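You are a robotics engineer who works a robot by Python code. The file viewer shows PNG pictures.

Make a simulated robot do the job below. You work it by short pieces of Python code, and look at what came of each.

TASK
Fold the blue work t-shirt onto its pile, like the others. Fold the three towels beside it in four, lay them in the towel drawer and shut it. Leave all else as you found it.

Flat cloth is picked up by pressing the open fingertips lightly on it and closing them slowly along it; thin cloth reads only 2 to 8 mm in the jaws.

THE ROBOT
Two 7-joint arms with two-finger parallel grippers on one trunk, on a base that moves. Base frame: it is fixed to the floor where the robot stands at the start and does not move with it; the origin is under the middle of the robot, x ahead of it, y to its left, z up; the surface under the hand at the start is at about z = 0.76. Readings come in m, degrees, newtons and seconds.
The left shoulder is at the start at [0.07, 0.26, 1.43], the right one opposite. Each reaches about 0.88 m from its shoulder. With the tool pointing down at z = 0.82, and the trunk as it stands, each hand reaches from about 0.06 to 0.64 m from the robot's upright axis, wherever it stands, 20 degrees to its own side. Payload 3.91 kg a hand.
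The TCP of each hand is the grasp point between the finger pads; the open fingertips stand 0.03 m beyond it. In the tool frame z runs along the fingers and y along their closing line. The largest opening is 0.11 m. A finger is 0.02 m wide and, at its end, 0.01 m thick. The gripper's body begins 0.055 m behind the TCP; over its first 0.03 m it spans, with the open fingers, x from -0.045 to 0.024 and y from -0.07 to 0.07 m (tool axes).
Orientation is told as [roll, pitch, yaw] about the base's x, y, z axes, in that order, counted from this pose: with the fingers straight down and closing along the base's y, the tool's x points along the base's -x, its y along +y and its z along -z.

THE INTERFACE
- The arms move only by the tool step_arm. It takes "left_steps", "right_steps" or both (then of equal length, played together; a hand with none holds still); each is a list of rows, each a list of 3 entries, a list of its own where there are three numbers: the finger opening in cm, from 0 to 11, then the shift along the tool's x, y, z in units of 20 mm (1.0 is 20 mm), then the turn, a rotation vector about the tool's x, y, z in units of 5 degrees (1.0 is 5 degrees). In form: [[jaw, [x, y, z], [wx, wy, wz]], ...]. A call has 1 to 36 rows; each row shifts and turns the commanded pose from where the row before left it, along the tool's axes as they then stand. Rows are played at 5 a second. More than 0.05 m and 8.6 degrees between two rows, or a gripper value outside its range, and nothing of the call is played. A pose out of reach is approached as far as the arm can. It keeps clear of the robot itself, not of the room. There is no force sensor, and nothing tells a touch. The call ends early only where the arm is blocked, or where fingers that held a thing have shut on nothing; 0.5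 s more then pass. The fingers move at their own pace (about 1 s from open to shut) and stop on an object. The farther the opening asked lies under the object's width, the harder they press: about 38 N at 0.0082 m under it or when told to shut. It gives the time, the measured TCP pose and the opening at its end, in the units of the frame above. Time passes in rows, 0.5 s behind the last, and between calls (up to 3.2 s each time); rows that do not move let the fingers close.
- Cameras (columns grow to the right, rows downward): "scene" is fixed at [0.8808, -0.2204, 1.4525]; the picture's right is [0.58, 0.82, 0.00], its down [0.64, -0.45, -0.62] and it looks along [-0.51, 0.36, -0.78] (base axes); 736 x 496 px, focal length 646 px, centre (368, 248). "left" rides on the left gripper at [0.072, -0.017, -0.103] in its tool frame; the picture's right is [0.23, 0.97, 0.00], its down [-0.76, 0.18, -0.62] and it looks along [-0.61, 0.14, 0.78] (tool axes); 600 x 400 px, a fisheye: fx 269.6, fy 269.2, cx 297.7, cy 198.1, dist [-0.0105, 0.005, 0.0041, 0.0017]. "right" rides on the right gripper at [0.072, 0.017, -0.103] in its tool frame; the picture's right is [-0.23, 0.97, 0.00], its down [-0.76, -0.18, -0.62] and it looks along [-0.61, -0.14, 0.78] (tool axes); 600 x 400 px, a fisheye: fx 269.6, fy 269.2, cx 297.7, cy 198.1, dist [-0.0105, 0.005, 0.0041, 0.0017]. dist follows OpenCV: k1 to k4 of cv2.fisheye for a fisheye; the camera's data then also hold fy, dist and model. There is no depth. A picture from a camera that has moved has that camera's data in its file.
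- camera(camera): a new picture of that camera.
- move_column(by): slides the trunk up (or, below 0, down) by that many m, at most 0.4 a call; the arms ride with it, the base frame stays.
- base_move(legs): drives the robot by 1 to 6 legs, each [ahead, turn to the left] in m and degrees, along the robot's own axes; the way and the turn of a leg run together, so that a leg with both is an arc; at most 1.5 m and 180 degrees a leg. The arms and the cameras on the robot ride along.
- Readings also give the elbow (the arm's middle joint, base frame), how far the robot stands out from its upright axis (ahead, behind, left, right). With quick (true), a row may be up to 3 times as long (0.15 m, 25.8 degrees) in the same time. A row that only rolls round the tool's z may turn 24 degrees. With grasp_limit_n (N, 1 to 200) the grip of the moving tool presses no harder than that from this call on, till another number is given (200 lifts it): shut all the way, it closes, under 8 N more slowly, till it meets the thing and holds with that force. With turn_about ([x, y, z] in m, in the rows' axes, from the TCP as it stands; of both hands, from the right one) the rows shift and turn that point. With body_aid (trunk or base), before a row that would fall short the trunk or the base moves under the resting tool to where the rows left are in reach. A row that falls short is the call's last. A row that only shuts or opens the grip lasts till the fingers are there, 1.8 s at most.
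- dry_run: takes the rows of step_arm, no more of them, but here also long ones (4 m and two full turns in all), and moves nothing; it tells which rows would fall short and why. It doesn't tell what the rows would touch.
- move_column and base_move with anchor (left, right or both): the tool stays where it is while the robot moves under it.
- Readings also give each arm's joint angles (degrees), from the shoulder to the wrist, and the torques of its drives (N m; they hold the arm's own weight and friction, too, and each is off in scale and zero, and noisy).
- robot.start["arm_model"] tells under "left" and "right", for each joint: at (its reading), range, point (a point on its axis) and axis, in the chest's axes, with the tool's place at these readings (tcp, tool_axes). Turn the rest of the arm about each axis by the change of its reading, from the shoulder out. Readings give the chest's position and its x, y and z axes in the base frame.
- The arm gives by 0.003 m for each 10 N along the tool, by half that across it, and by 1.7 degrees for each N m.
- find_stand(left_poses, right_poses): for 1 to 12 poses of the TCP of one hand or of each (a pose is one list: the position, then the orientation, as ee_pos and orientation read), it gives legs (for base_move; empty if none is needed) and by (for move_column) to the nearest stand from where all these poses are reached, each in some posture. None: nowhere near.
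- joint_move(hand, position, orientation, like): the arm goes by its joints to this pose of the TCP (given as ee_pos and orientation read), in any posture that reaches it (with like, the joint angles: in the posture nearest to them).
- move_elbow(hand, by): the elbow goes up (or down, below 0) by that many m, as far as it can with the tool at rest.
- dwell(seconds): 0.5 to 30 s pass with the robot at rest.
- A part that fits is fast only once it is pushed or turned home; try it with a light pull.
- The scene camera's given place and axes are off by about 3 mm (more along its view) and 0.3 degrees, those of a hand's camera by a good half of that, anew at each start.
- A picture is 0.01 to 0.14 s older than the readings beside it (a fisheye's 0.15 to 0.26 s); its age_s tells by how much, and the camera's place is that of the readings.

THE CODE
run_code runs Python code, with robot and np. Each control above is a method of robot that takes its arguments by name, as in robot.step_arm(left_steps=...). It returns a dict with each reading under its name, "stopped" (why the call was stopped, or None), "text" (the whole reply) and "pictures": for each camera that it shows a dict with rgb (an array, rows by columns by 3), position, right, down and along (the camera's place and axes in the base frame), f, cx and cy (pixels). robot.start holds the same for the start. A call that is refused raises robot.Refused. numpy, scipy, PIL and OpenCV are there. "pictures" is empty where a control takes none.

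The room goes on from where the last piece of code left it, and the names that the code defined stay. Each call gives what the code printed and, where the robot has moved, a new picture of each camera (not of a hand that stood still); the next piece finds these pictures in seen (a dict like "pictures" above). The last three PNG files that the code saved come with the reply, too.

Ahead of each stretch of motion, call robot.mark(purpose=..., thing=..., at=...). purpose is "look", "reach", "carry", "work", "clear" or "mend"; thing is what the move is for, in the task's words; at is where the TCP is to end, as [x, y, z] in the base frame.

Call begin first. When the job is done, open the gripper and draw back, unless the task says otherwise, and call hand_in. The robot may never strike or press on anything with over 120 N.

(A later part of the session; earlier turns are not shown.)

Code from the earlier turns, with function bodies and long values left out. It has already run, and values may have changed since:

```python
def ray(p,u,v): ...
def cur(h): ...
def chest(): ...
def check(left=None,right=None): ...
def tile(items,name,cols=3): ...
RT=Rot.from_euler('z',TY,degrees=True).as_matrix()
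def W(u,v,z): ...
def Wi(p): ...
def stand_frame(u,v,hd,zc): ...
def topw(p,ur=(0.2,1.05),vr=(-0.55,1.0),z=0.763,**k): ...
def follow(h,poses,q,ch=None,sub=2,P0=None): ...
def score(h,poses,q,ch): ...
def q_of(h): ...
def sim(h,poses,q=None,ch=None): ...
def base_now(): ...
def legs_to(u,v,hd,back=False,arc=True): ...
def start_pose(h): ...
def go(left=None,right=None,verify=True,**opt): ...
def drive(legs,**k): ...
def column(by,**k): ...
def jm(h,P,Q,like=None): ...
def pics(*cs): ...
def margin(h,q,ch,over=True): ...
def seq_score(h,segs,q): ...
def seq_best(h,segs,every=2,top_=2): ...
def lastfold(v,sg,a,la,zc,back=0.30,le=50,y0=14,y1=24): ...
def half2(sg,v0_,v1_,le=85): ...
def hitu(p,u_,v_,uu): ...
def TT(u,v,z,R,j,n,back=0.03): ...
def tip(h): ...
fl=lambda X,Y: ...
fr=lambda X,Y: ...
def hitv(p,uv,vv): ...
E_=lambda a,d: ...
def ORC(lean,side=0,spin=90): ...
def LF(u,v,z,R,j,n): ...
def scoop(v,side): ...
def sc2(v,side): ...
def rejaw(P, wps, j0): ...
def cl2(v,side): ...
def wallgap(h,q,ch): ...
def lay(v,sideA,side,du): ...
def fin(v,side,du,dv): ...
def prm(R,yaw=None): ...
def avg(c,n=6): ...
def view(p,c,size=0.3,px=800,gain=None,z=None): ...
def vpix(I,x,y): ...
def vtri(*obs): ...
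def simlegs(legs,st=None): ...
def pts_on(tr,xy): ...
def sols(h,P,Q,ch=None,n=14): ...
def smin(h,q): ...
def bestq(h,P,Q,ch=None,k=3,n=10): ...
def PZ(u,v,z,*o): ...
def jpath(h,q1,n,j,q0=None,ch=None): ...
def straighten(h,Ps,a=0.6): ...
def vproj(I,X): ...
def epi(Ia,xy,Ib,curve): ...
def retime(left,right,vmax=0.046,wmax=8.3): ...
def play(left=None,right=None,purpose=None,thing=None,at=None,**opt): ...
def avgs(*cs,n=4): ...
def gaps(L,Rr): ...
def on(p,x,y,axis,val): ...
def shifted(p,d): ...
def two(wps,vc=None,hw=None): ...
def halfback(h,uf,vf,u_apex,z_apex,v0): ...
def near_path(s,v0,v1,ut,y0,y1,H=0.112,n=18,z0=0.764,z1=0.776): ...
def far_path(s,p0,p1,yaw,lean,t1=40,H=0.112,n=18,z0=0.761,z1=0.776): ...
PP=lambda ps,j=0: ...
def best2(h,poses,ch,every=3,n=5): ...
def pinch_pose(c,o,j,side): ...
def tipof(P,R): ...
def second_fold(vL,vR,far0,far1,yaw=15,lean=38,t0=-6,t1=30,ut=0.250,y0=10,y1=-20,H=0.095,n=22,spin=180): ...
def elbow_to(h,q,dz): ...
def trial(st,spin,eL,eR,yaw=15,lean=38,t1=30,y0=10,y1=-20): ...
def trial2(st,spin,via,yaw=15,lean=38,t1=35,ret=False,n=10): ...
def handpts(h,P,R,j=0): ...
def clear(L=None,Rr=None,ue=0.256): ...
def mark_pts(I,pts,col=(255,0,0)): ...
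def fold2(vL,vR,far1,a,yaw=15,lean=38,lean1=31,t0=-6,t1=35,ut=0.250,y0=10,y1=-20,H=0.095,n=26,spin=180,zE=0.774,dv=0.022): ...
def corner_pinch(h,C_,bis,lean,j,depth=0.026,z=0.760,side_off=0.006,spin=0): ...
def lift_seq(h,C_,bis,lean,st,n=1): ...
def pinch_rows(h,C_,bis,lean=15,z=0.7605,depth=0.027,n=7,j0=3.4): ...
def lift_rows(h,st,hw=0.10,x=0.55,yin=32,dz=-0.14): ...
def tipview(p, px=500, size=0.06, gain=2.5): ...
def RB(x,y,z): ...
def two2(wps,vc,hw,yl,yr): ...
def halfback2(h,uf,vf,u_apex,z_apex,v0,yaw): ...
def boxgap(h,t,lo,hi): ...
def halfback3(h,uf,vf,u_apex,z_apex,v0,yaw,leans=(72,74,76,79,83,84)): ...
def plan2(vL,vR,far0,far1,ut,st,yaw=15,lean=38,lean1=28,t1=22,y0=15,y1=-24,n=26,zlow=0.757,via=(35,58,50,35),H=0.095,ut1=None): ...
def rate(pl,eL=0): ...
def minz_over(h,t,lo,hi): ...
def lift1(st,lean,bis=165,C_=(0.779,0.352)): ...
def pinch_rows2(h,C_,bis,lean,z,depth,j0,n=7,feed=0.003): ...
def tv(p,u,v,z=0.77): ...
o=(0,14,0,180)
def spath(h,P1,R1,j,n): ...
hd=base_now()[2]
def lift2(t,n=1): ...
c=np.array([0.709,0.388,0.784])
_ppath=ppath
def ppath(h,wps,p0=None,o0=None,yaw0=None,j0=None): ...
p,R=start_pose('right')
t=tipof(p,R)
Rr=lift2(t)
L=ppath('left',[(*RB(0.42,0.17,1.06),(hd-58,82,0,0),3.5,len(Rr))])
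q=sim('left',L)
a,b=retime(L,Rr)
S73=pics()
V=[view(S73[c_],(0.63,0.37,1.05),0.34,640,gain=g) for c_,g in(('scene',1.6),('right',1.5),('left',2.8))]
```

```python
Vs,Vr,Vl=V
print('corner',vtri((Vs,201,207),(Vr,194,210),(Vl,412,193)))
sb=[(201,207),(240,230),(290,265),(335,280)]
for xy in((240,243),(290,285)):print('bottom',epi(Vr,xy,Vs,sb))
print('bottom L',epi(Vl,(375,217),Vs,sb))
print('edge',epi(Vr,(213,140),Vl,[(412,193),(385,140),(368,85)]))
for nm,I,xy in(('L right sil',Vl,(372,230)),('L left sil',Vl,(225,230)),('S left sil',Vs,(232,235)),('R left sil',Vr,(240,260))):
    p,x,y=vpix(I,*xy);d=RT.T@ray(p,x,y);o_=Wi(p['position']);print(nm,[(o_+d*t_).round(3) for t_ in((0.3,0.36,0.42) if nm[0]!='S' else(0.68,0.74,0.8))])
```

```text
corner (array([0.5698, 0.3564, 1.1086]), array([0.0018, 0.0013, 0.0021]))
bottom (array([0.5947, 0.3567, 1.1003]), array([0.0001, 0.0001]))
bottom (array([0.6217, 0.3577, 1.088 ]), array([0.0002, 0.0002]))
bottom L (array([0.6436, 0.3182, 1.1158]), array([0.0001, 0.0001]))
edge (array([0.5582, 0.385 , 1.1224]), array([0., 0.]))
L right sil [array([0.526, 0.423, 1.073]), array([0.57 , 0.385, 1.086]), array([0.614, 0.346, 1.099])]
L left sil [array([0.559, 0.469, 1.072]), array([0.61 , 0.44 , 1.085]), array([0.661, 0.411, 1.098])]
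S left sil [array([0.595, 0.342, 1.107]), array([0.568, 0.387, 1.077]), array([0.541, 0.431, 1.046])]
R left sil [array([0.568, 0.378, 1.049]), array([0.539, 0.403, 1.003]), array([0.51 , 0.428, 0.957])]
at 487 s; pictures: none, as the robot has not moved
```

```python
oL=(-2,88,0,0)
L=ppath('left',[(0.47,0.42,1.10,(-14,86,0,0),3.0,8),(0.525,0.354,1.116,oL,3.0,8)])
sim('left',L);clear(L,[(*start_pose('right'),0)])
if check(L,None):
    r=play(L,None,'reach','yellow towel')
    S74={c_:avg(c_,3) for c_ in('scene','right','left')}
    V=[view(S74[c_],(0.58,0.356,1.11),0.16,640,gain=g) for c_,g in(('scene',1.6),('right',1.5),('left',2.6))]
    tile(V,'/tmp/a.png',3)
```

```text
left margin 1.0 j4 at 5 / 16 end [ -9.5  -3.9 -55.3 133.3  33.9 -33.  -30.4] elbow [0.089 0.416 0.962] min elbow z 0.958
left body-table 0.231 @ 0 finger-table 0.2965 @ 0
right body-table 0.466 @ 0 finger-table 0.5229 @ 0
hand-hand 0.127 @ 15
{'left_steps': (16, np.float64(0.0224), np.float64(2.9))}
every row is in reach
left err mm [1.2 0.2 0.2]
left [0.5209, 0.318, 1.1172] [-3.3, -87.8, -2.9] w 0.03 q [0.4, 1.2, -67.3, 133.4, 50.8, -33.2, -30.8] elb [0.133, 0.465, 0.957]
t 494.1 stopped None base [0.1402, 0.2109, 20.7] chest [0.1386, 0.2109, 1.3355]
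at 494 s; pictures: scene, left, a.png
```

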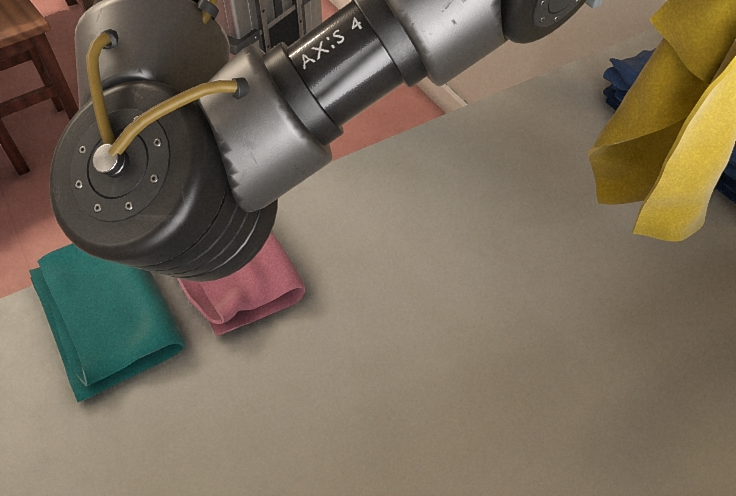

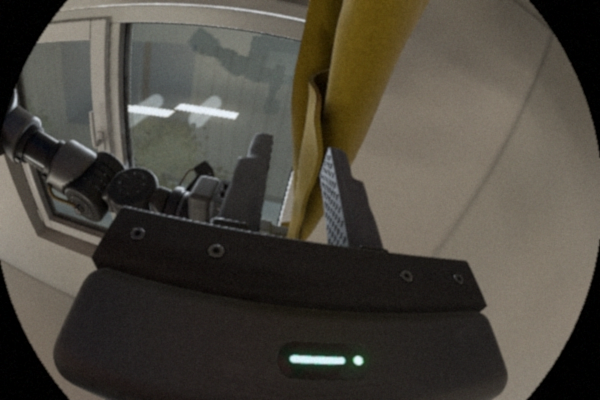

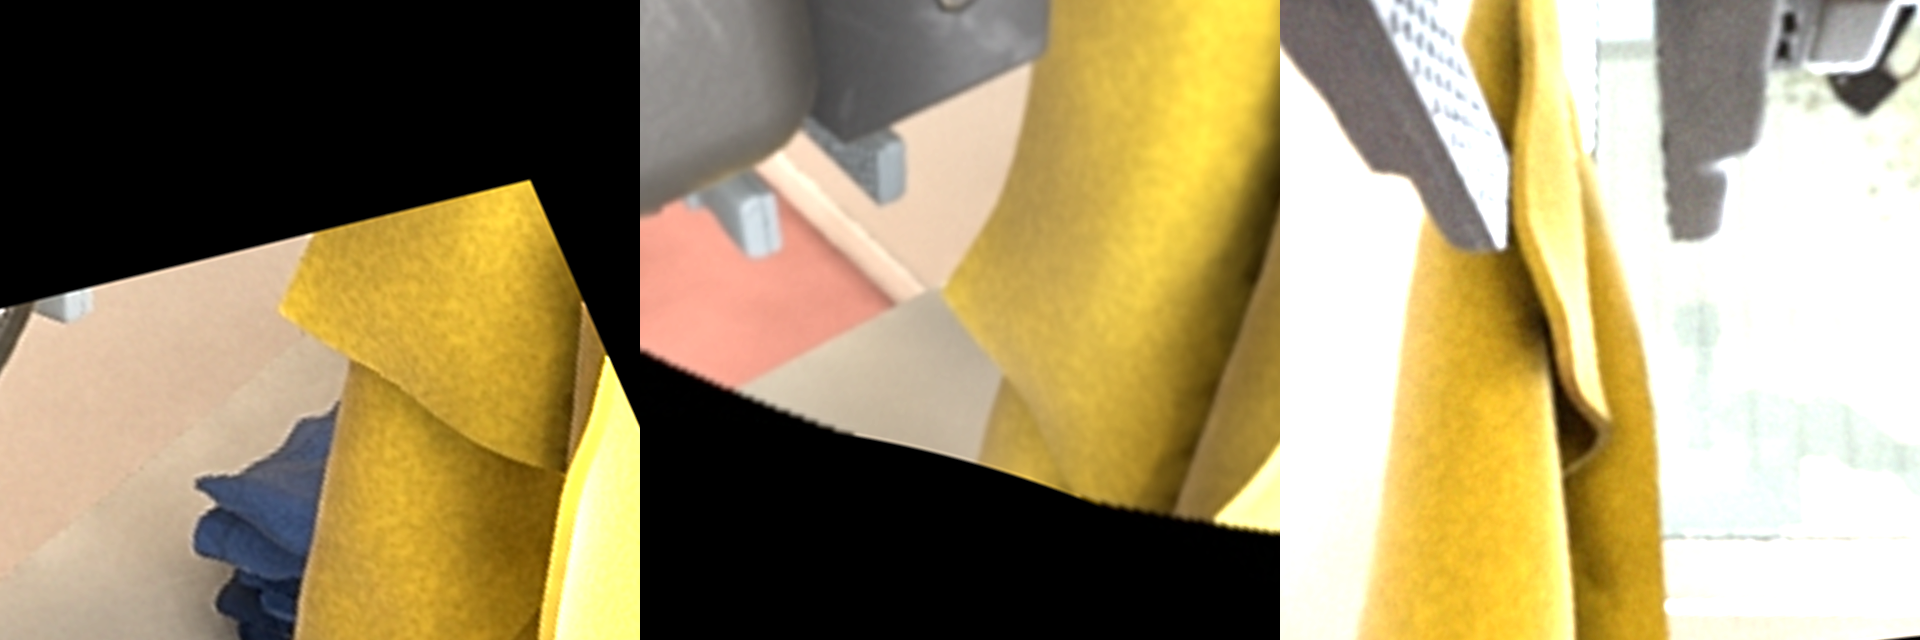

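```python
Vs,Vr,Vl=V
K,res=vtri((Vs,279,309),(Vr,303,296));print(K,res,vproj(Vl,K))
le=[(243,0),(237,150),(243,250),(268,310),(288,380),(325,420),(318,450),(290,470)]
for xy in((312,236),(345,352),(400,385),(470,440)):
    X,res=epi(Vs,xy,Vl,le);print(xy,X,res,vproj(Vl,X))
def rayz(I,xy,zs):
    return [on(*vpix(I,*xy),2,z) for z in zs]
print('L left sil',[on(*vpix(Vl,128,310),0,u) for u in(0.58,0.60,0.62)]);print('L right sil',[on(*vpix(Vl,272,380),0,u) for u in(0.58,0.60,0.62)])
print('S sil',rayz(Vs,(347,372),(1.1,1.08,1.06)),'R sil',rayz(Vr,(362,378),(1.1,1.08,1.06)))
print('fold sil tri',epi(Vs,(347,372),Vr,[(365,370),(350,420),(338,465)]),epi(Vs,(338,420),Vr,[(365,370),(350,420),(338,465)]))
```

```text
[0.5658 0.3608 1.1058] [0.0009 0.0009] [294. 318.]
(312, 236) [0.5673 0.373  1.1226] [0.0001 0.0001] [245. 255.]
(345, 352) [0.5824 0.3645 1.0973] [0.0002 0.0002] [286. 372.]
(400, 385) [0.6005 0.3614 1.0945] [0.0001 0.0001] [305. 398.]
(470, 440) [0.6223 0.3586 1.087 ] [0.0001 0.0001] [321. 439.]
L left sil [array([0.58 , 0.405, 1.114]), array([0.6  , 0.412, 1.121]), array([0.62 , 0.418, 1.127])]
L right sil [array([0.58 , 0.368, 1.095]), array([0.6 , 0.37, 1.1 ]), array([0.62 , 0.373, 1.104])]
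S sil [array([0.591, 0.352, 1.1  ]), array([0.573, 0.381, 1.08 ]), array([0.556, 0.41 , 1.06 ])] R sil [array([0.595, 0.358, 1.1  ]), array([0.582, 0.37 , 1.08 ]), array([0.568, 0.382, 1.06 ])]
fold sil tri (array([0.5837, 0.3668, 1.0892]), array([0.002, 0.002])) (array([0.5718, 0.3789, 1.0658]), array([0.0001, 0.0001]))
at 494 s; pictures: none, as the robot has not moved
```

```python
o1=(-12,88,0,0)
L=ppath('left',[(0.552,0.3665,1.113,o1,2.6,4),(0.574,0.3625,1.113,o1,2.6,4),(0.586,0.346,1.113,(-15,88,0,0),2.6,4),(0.603,0.333,1.114,(-15,88,0,0),2.6,4)])
sim('left',L)
if check(L,None):
    r=play(L,None,'reach','yellow towel')
    S75={c_:avg(c_,3) for c_ in('scene','right','left')}
    V=[view(S75[c_],(0.595,0.34,1.112),0.12,640,gain=g) for c_,g in(('scene',1.6),('right',1.5),('left',2.6))]
    tile(V,'/tmp/a.png',3)
```

```text
left margin 10.5 j4 at 0 / 16 end [ 22.1  10.  -69.1 121.8  32.2 -40.1   5.6] elbow [0.242 0.568 0.99 ] min elbow z 0.959
{'left_steps': (16, np.float64(0.0101), np.float64(3.7))}
every row is in reach
left err mm [-0.1 -0.1  0.3]
left [0.5974, 0.2977, 1.1153] [-6.0, -87.9, -13.3] w 0.0262 q [22.5, 10.2, -69.3, 121.9, 32.2, -40.3, 6.2] elb [0.243, 0.569, 0.991]
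t 497.9 stopped None base [0.1402, 0.2109, 20.7] chest [0.1386, 0.2107, 1.3354]
at 499 s; pictures: scene, left, a.png
```

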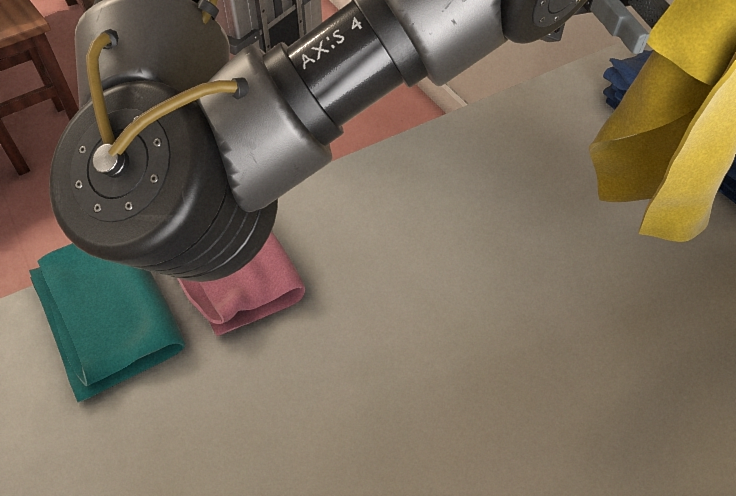

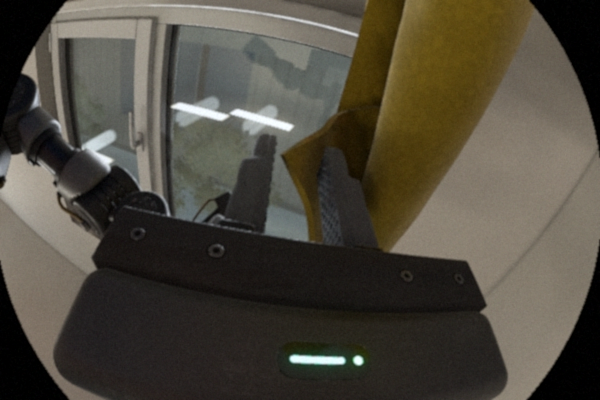

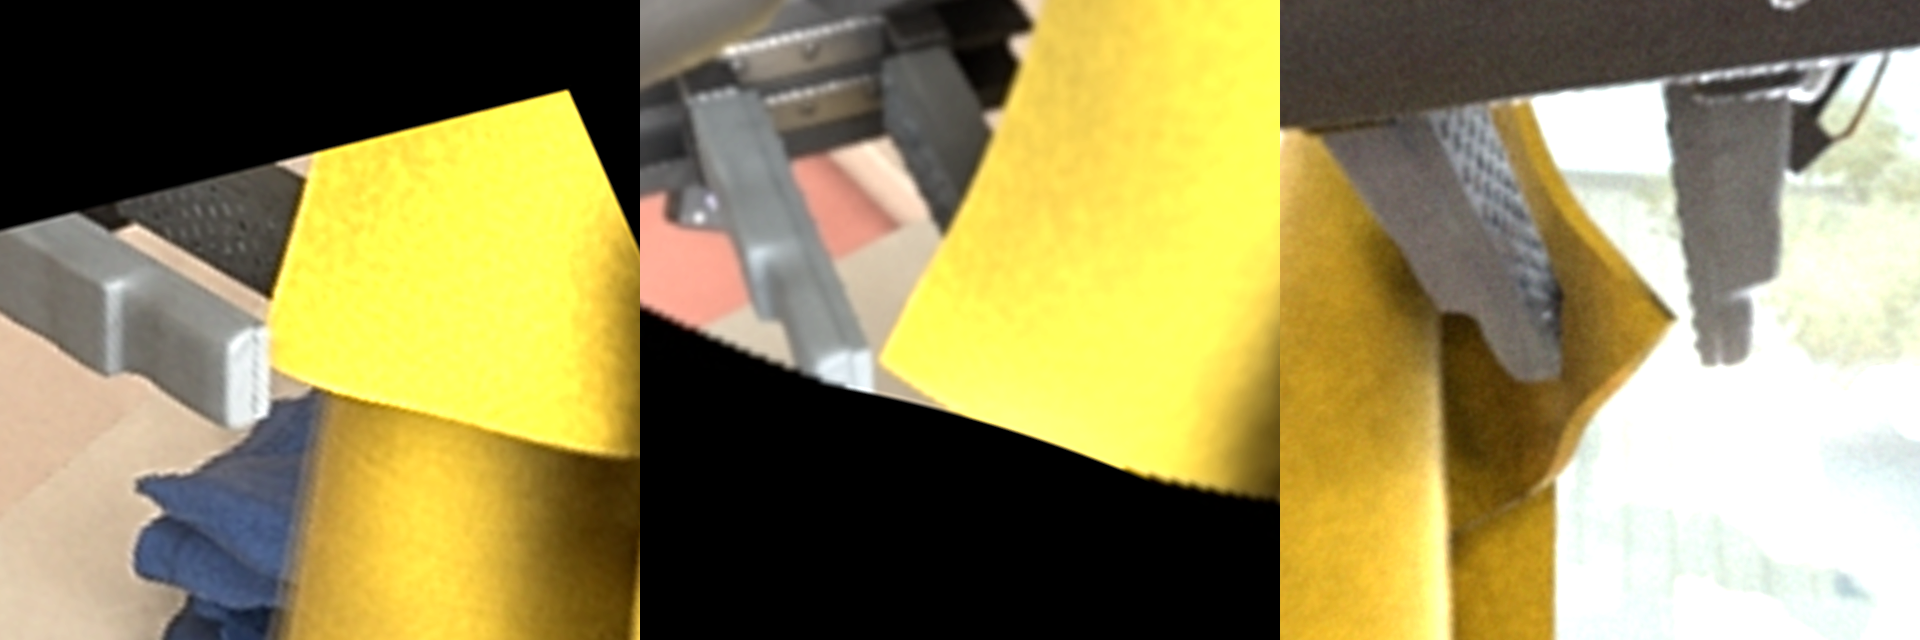

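```python
Vs,Vr,Vl=V
K,res=vtri((Vs,268,358),(Vr,241,360),(Vl,395,317));print(K,res,tip('left'))
p,R,_=cur('left');print('corner in tool axes rel. tip',(R.T@(W(*K)-p-0.03*R[:,2])).round(4))
for xy in((300,205),(255,130)):
    X,res=epi(Vl,xy,Vs,[(268,358),(275,290),(300,210),(315,155)]);print(X,res,(R.T@(W(*X)-p-0.03*R[:,2])).round(4))
```

```text
[0.5933 0.3245 1.1114] [0.0003 0.0015 0.0017] [0.6029 0.3328 1.1142]
corner in tool axes rel. tip [ 0.0032 -0.0106 -0.007 ]
[0.5885 0.3443 1.1332] [0.0001 0.0001] [-0.0184  0.0073 -0.0176]
[0.5836 0.3533 1.1416] [0.0039 0.0039] [-0.0265  0.0146 -0.025 ]
at 499 s; pictures: none, as the robot has not moved
```

```python
L=ppath('left',[(0.606,0.347,1.114,(-6,88,0,0),2.6,5)])
r=play(L,None,'reach','yellow towel')
S76={c_:avg(c_,3) for c_ in('scene','right','left')}
V=[view(S76[c_],(0.595,0.345,1.112),0.12,640,gain=g) for c_,g in(('scene',1.3),('right',1.3),('left',2.6))]
tile(V,'/tmp/a.png',3)
```

```text
left err mm [-0.1 -0.1 -0.3]
left [0.6002, 0.3069, 1.1147] [2.2, -87.9, -12.2] w 0.0262 q [16.3, 3.0, -67.4, 120.8, 44.8, -38.5, -10.8] elb [0.226, 0.512, 0.975]
t 500.3 stopped None base [0.1402, 0.2109, 20.7] chest [0.1385, 0.2109, 1.3354]
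at 501 s; pictures: scene, left, a.png
```

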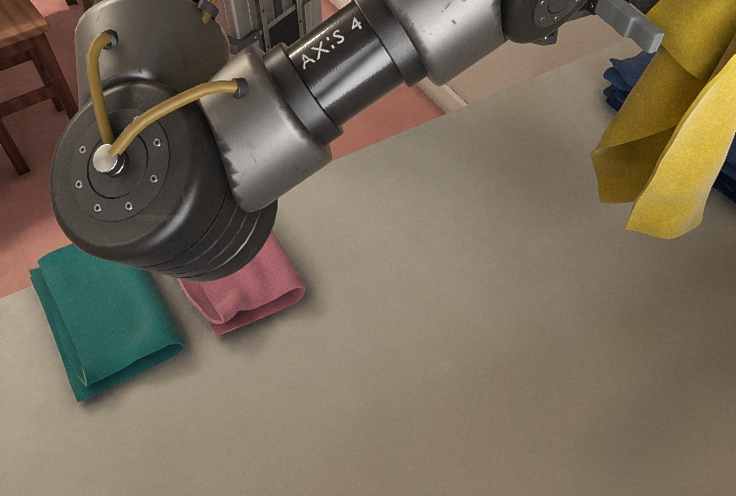

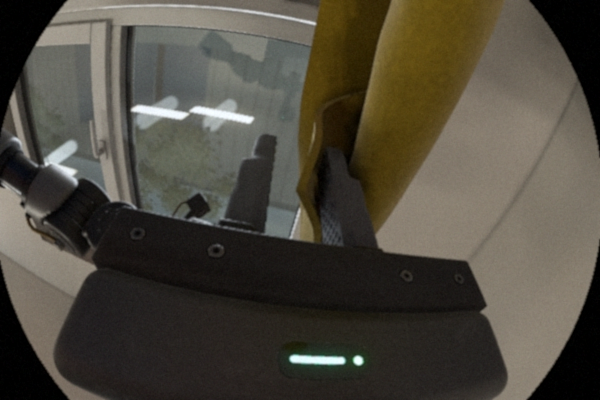

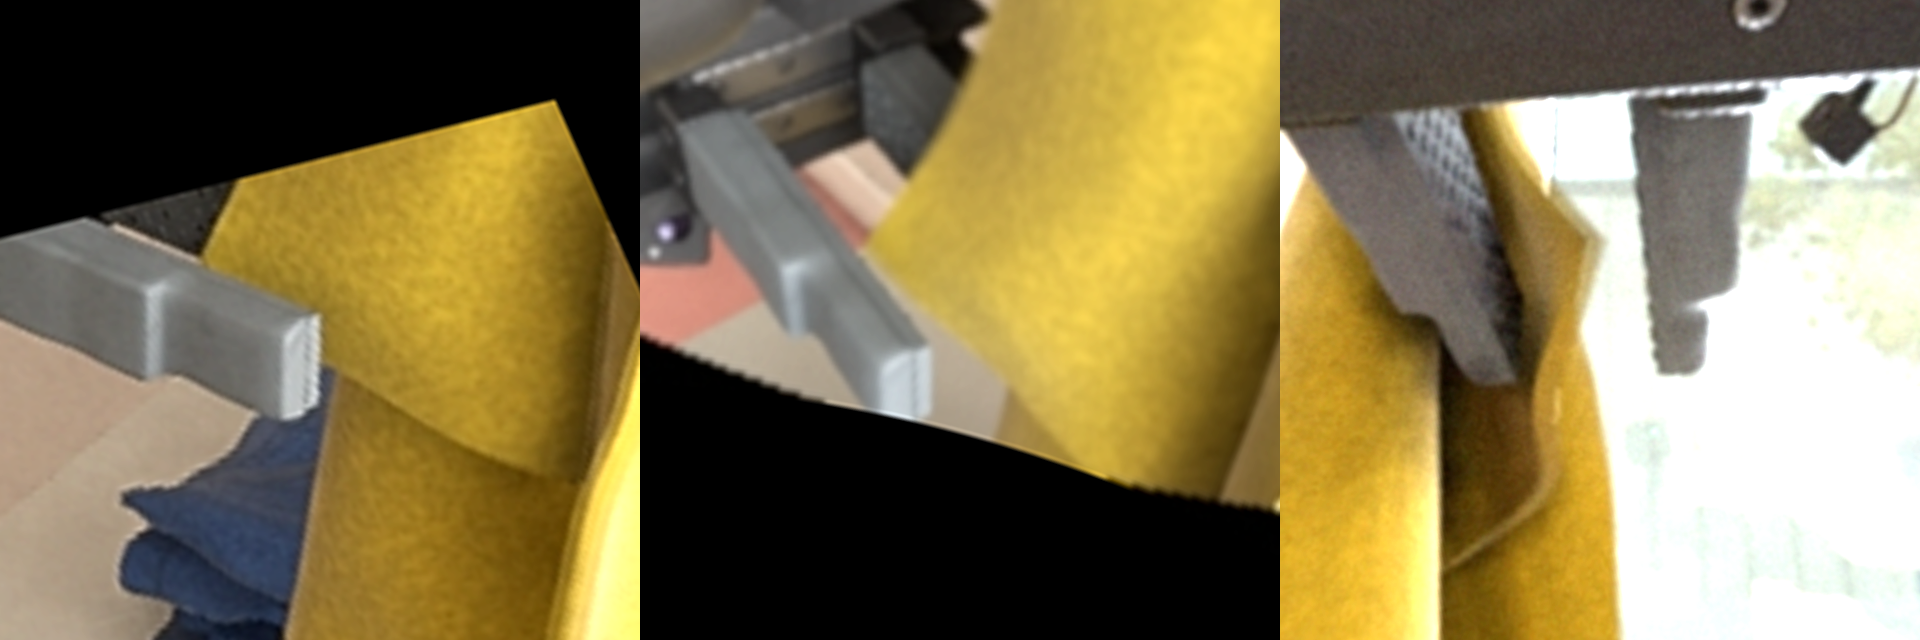

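```python
p,R=start_pose('left');d=RT@np.array([0,0.007,0])
r=play([(p+d*0.5,R,1.6),(p+d,R,0)],None,'reach','yellow towel')
if r['left_gripper_width']>0.002:
    hd=base_now()[2]
    L=ppath('left',[(*RB(0.51,0.03,1.135),(hd-28,92,0,-35),0,8),(*RB(0.54,0.085,1.175),(hd-24,99,0,-72),0,7),(*RB(0.555,0.1025,1.205),(hd-22,103,0,-90),0,6)])
    Rr=ppath('right',[(*RB(0.548,-0.085,1.275),(hd+50,96,0,90),0,8),(*RB(0.553,-0.098,1.235),(hd+32,101,0,90),0,7),(*RB(0.555,-0.1025,1.205),(hd+20,103,0,90),0,6)])
    print(gaps(L,Rr),np.linalg.norm(tip('left')-tip('right')));sim('left',L);sim('right',Rr);clear(L,Rr)
    if gaps(L,Rr).max()<0.208 and check(L,Rr): r=play(L,Rr,'work','yellow towel')
```

```text
left err mm [0.3 0.6 0.1]
left [0.6011, 0.3146, 1.1151] [2.7, -87.9, -12.7] w 0.003 q [16.8, 4.2, -66.9, 121.4, 44.0, -38.9, -9.5] elb [0.226, 0.521, 0.976]
t 502.0 stopped None base [0.1402, 0.2109, 20.7] chest [0.1386, 0.2108, 1.3354]
[0.189 0.186 0.185 0.184 0.184 0.184 0.184 0.185 0.186 0.186 0.186 0.188 0.189 0.191 0.193 0.195 0.197 0.2   0.202 0.204 0.205] 0.19192592584074167
left margin 12.6 j4 at 9 / 21 end [ 25.2  28.8 -59.3 131.   42.6 -31.4 -80.4] elbow [0.207 0.684 1.031] min elbow z 0.977
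right margin 10.6 j4 at 13 / 21 end [ 10.7  14.6 -34.8 131.2  19.5 -31.7 -85.3] elbow [ 0.411 -0.048  0.976] min elbow z 0.976
left body-table 0.265 @ 0 finger-table 0.3446 @ 0
right body-table 0.343 @ 20 finger-table 0.4169 @ 20
hand-hand 0.11 @ 0
{'left_steps': (21, np.float64(0.0168), np.float64(6.0)), 'right_steps': (21, np.float64(0.0067), np.float64(2.9))}
every row is in reach
left err mm [0.6 0.5 0. ]
right err mm [-0.3  0.5 -0.1]
left [0.5934, 0.5033, 1.1983] [102.9, 0.0, -91.5] w 0.003 q [25.1, 28.8, -59.0, 130.9, 42.2, -31.5, -80.2] elb [0.206, 0.684, 1.031]
right [0.6717, 0.2917, 1.1982] [-102.8, -0.1, 130.6] w 0.0049 q [10.8, 14.8, -35.3, 131.2, 20.0, -31.8, -85.3] elb [0.412, -0.049, 0.977]
t 506.9 stopped None base [0.1402, 0.2109, 20.7] chest [0.1384, 0.2112, 1.3363]
at 507 s; pictures: scene, right, left
```

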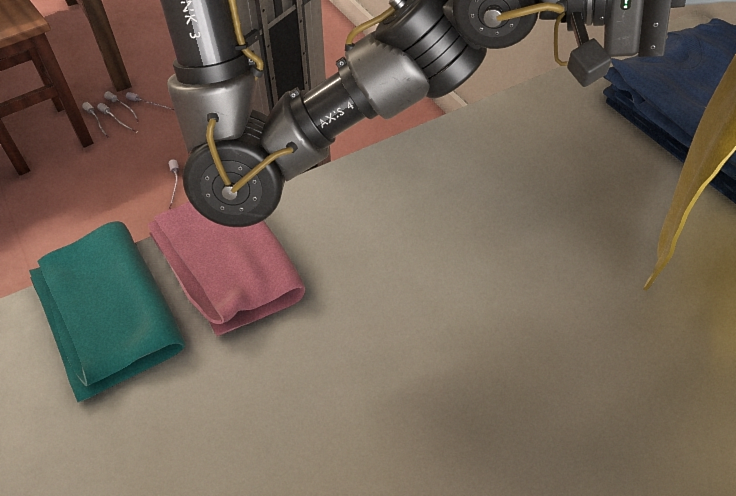

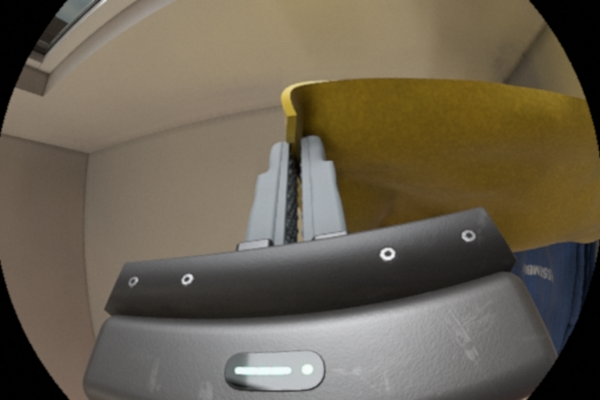

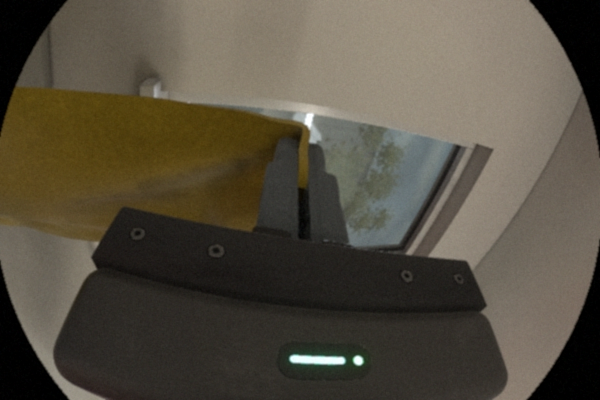

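```python
import inspect
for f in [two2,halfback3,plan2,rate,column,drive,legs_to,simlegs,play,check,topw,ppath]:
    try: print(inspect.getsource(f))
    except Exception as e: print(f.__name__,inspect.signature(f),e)
print(base_now(),chest())
```

```text
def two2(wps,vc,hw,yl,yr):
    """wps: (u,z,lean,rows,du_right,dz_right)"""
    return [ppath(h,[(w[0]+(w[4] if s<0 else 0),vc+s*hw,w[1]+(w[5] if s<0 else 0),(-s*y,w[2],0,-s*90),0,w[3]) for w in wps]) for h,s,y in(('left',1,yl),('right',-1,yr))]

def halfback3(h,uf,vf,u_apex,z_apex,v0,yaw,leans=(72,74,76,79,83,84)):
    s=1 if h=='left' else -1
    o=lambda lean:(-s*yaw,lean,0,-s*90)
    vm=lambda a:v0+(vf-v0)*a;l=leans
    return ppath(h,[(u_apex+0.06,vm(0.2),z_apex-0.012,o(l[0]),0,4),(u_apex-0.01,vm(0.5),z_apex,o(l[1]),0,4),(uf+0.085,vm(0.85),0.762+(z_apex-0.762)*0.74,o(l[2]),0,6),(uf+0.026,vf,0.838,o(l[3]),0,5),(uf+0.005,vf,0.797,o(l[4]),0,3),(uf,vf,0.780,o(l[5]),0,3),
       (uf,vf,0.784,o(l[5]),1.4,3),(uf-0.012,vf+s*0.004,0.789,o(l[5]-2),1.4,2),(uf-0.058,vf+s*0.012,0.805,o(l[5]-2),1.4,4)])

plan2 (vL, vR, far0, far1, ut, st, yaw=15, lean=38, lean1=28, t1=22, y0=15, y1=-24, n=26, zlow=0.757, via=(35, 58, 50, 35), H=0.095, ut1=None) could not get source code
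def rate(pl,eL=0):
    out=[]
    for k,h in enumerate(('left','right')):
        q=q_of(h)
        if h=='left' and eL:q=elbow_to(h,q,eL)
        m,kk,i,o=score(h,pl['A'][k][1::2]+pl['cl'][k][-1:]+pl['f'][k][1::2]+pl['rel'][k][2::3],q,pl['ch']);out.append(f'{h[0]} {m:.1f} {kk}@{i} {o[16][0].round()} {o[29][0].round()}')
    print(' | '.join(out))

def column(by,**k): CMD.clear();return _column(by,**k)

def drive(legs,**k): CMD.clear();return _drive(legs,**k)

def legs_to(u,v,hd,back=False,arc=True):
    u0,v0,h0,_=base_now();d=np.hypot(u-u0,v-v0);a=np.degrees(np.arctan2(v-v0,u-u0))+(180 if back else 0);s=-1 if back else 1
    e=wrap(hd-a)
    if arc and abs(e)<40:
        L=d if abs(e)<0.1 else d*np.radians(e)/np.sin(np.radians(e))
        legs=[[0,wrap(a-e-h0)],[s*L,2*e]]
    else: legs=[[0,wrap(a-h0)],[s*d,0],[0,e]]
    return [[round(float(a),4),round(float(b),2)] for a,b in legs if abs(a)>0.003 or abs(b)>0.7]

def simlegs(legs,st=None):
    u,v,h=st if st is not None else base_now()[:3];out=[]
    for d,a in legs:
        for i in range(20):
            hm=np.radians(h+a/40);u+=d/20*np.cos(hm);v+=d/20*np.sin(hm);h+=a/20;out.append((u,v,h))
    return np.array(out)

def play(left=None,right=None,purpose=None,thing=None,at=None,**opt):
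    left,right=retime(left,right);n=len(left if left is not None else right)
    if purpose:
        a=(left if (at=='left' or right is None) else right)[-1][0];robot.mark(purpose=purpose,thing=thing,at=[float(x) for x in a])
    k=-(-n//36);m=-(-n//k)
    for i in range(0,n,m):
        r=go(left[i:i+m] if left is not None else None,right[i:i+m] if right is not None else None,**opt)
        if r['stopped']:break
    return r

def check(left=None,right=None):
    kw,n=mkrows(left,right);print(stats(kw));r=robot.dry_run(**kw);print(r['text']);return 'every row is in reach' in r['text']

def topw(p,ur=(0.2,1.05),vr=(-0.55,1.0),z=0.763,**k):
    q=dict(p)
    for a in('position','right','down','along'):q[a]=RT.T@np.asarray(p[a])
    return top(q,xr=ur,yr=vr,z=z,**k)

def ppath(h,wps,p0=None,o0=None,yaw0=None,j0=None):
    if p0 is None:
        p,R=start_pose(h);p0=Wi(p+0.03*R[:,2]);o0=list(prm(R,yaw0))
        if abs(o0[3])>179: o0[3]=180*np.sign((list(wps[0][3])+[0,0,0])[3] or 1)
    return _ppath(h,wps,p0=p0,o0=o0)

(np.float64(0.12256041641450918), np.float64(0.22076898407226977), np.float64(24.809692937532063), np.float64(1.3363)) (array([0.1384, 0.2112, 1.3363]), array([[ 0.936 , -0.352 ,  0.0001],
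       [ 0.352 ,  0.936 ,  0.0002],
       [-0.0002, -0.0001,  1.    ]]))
at 507 s; pictures: none, as the robot has not moved
```

```python
P={c:robot.camera(camera=c)['pictures'][c] for c in('scene','left','right')}
from PIL import Image
Image.fromarray(P['scene']['rgb']).resize((1472,992),Image.LANCZOS).save('a.png')
Image.fromarray(np.hstack([P['left']['rgb'],P['right']['rgb']])).save('b.png')
print(legs_to(-0.155,0.20,0,back=True))
for h in('left','right'):
    print(h,tip(h),q_of(h))
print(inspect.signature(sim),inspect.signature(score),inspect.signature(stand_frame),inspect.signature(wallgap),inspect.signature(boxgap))
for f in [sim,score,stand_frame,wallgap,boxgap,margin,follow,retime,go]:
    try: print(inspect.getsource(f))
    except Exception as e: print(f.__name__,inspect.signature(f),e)
```

```text
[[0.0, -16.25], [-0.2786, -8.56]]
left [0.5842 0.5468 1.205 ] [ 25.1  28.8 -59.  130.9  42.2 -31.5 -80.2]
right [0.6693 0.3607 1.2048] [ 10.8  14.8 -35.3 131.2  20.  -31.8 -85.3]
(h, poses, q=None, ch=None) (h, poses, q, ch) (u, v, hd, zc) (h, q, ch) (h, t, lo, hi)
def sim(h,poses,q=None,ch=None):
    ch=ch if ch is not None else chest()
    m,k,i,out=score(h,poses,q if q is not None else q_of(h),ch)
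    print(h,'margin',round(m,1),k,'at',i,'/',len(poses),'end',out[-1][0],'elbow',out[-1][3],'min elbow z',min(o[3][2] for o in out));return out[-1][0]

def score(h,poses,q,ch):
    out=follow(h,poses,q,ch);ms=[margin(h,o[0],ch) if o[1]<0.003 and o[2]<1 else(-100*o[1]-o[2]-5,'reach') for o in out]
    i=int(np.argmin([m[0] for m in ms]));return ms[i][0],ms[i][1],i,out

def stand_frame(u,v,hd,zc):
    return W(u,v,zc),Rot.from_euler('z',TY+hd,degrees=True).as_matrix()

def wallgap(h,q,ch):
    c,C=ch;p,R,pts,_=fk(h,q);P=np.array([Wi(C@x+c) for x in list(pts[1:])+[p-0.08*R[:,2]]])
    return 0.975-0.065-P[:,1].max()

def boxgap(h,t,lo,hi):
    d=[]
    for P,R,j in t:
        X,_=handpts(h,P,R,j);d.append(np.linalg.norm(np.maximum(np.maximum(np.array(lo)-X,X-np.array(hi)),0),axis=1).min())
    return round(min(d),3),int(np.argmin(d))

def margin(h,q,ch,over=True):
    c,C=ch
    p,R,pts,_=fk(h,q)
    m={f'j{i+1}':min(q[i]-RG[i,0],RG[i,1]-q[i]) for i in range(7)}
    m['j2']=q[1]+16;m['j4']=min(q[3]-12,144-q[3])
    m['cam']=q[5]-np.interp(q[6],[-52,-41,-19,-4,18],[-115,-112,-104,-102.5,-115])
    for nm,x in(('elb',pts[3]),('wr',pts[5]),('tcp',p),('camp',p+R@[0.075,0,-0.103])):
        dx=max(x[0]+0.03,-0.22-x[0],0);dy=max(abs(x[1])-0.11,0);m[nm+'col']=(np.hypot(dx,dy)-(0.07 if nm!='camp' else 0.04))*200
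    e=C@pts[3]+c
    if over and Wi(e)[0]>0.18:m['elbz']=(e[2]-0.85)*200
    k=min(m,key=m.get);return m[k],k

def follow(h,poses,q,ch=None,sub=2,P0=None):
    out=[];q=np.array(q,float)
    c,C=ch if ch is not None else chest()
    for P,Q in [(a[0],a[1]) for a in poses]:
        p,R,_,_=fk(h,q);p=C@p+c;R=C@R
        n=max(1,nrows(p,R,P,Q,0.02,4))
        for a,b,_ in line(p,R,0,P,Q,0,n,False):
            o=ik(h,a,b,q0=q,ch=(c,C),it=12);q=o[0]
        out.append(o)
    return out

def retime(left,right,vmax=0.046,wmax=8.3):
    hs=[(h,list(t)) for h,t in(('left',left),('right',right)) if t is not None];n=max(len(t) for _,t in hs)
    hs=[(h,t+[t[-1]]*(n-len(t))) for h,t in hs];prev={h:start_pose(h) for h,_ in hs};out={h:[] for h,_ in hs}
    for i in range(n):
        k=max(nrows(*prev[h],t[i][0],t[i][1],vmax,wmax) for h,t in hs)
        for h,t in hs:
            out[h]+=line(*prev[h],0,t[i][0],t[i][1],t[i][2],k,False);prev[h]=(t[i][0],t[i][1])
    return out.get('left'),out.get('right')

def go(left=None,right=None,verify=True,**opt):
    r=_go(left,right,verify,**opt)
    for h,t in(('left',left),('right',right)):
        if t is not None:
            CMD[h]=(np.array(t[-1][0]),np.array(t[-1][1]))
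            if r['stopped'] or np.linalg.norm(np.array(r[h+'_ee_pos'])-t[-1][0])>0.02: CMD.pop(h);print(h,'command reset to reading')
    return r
at 510 s; pictures: a.png, b.png
```

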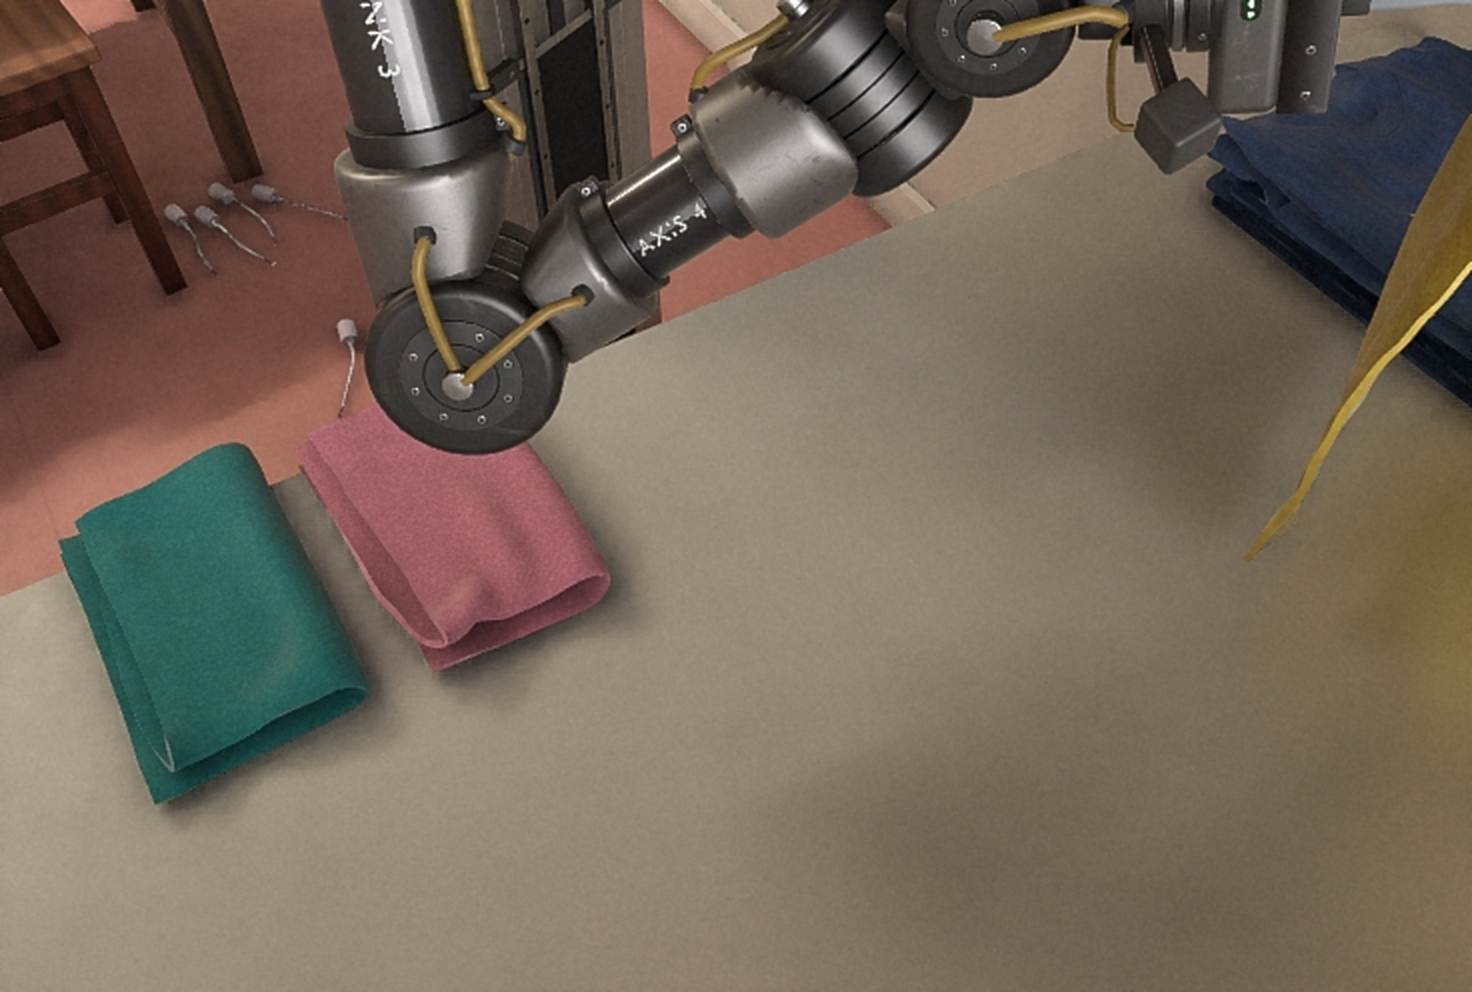

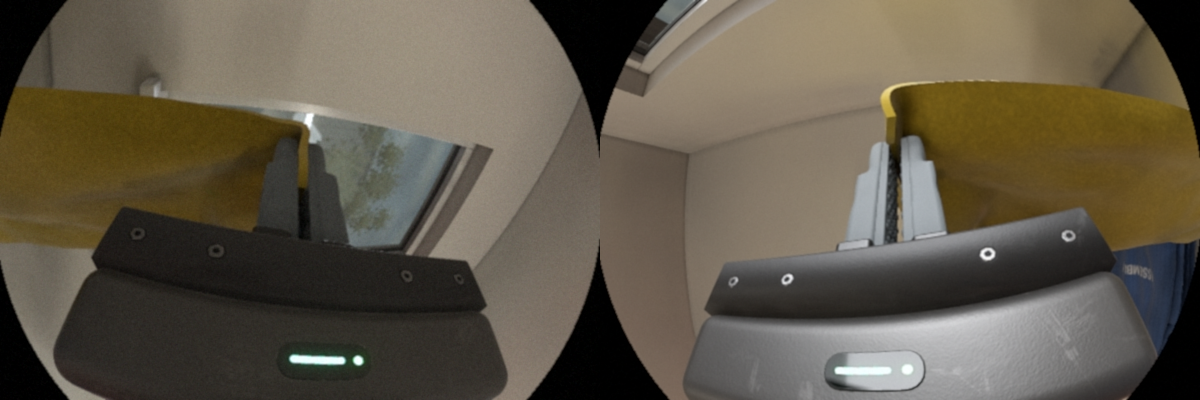

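```python
robot.mark(purpose='carry',thing='yellow towel',at=[float(x) for x in W(0.40,0.20,1.29)])
r=column(0.085);print(r['stopped'])
r=drive(legs_to(-0.152,0.20,0,back=True));print(r['stopped']);print(base_now());print(r['text'][-900:])
for h in('left','right'):
    print(h,tip(h),q_of(h),prm(start_pose(h)[1]))
```

```text
chest z 1.4199 stopped None
None
legs [[0.0, -16.11], [-0.2758, -8.69]] -> base(table frame) [-0.151  0.199  0.157  1.42 ] stopped None
None
(np.float64(-0.15088576357275546), np.float64(0.19908404343660127), np.float64(0.15724635797220365), np.float64(1.4199))
time: 515.4
left_ee_pos: [0.3995, 0.2853, 1.2842]
left_orientation: [103.0, 0.2, -116.1]
left_gripper_width: 0.003
left_joint angles: [25.5, 28.9, -59.5, 131.0, 42.7, -31.7, -80.5]
left_joint torques: [12.84, 2.77, 4.94, 7.3, 0.63, 0.98, -0.11]
left_elbow: [0.127, 0.612, 1.116]
right_ee_pos: [0.3829, 0.0601, 1.2841]
right_orientation: [-102.9, -0.1, 106.0]
right_gripper_width: 0.0049
right_joint angles: [11.1, 14.9, -35.4, 131.3, 20.1, -32.1, -85.2]
right_joint torques: [10.42, 0.41, 6.37, 5.84, 0.57, 1.03, -0.36]
right_elbow: [0.007, -0.142, 1.062]
trunk travel left (down, up): [-0.93, 0.01]
robot x, y, heading: [-0.1321, 0.21, -4.0]
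stands out: [0.56, 0.28, 0.5, 0.41]
chest position: [-0.1359, 0.2096, 1.4199]
chest axes: [[0.9975, -0.0705, 0.0012], [0.0705, 0.9975, -0.0001], [-0.0012, 0.0002, 1.0]]
left [0.4046 0.3029 1.2909] [ 25.5  28.9 -59.5 131.   42.7 -31.7 -80.5] [np.float64(-21.94617353446085), np.float64(102.99991941189346), 0, np.float64(-90.20526077712354)]
right [0.4049 0.0981 1.2908] [ 11.1  14.9 -35.4 131.3  20.1 -32.1 -85.2] [np.float64(20.177096955427903), np.float64(102.89998001331786), 0, np.float64(89.89741077581905)]
at 515 s; pictures: scene, right, left
```

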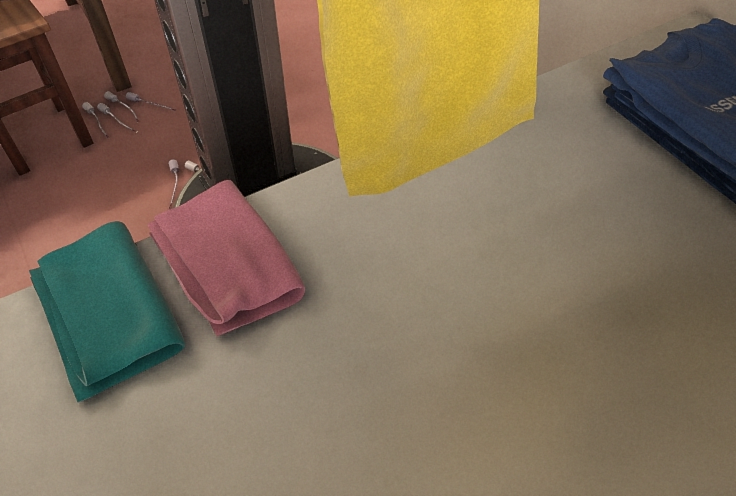

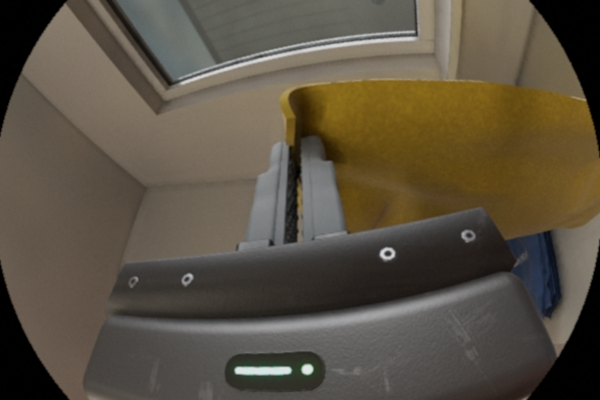

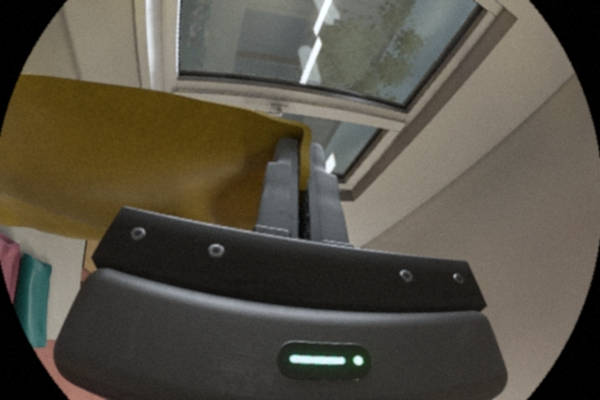

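```python
p=seen['scene']
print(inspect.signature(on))
for u in(0.39,0.41,0.43,0.45):
    print(u,on(p,348,196,0,u).round(3),on(p,535,119,0,u).round(3))
VC,HW=0.212,0.1025
T=two2([(0.25,1.25,111,9,0,0),(0.205,1.195,113,6,0,0)],VC,HW,22,20)
qs=[sim(h,t) for h,t in zip(('left','right'),T)]
print(gaps(*T))
Image.fromarray(p['rgb'][0:260,280:600]).resize((1280,1040),Image.LANCZOS).save('a.png')
```

```text
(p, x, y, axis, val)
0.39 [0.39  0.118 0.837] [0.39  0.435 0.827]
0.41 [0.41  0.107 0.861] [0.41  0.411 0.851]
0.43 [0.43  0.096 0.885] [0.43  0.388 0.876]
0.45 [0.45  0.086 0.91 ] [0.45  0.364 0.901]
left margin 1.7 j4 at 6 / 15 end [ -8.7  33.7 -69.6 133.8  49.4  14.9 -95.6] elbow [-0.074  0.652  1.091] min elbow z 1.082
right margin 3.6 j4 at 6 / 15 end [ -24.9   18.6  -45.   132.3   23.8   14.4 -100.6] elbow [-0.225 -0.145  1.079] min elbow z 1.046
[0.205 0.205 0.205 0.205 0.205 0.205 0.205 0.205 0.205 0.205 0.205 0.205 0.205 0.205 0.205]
at 515 s; pictures: a.png
```

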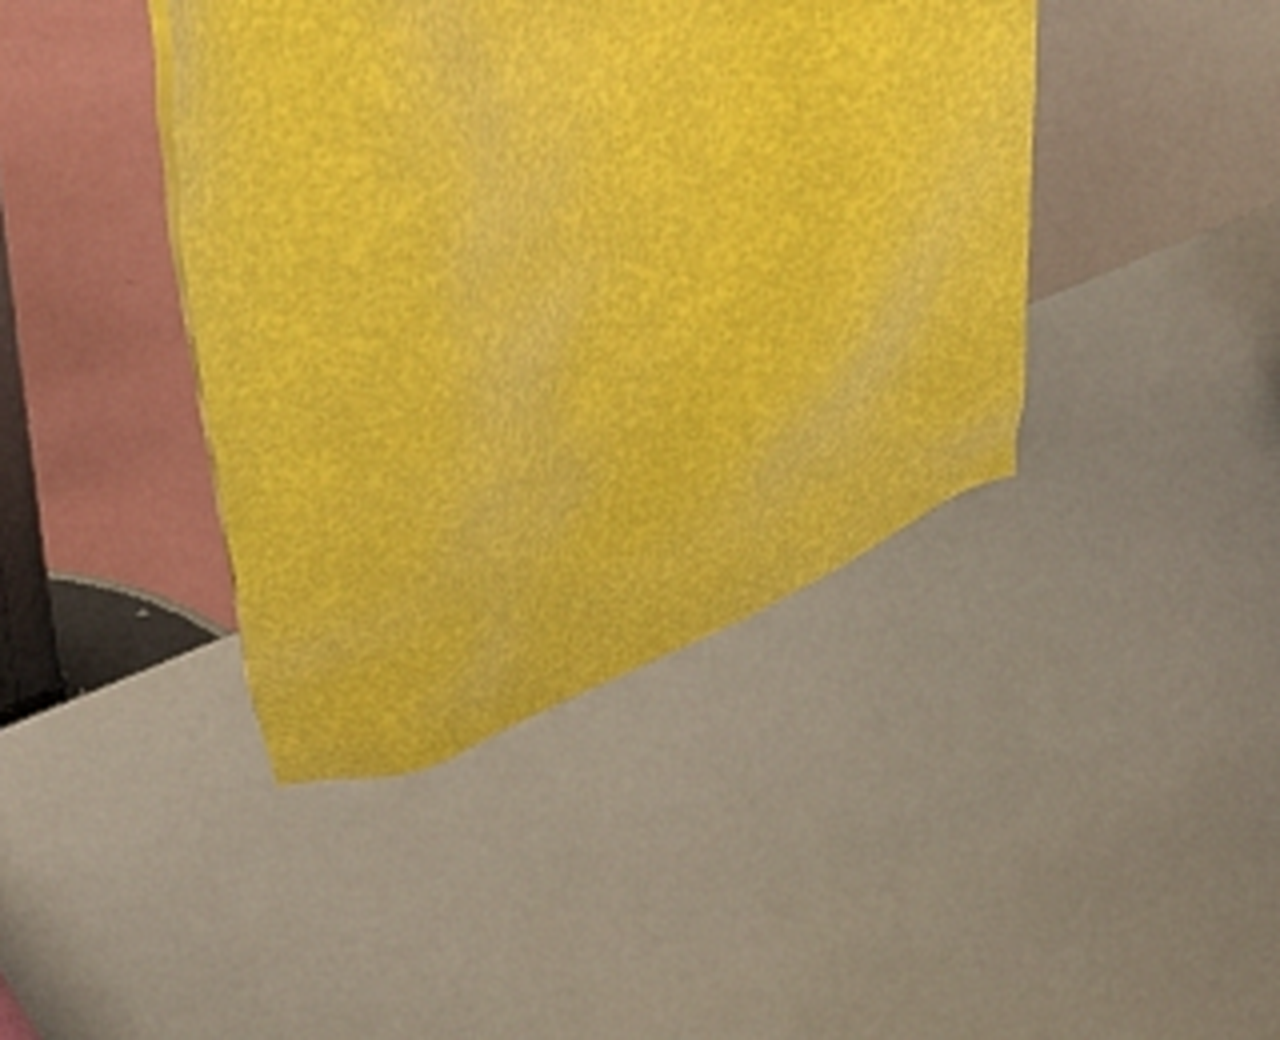

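```python
P={c:robot.camera(camera=c)['pictures'][c] for c in('scene','left','right')}
Image.fromarray(P['scene']['rgb']).resize((1472,992),Image.LANCZOS).save('a.png')
Image.fromarray(np.hstack([P['left']['rgb'],P['right']['rgb']])).resize((1800,600),Image.LANCZOS).save('b.png')
print(np.abs(P['scene']['rgb'].astype(float)-p['rgb']).mean())
```

```text
3.4058299731182795
at 519 s; pictures: a.png, b.png
```

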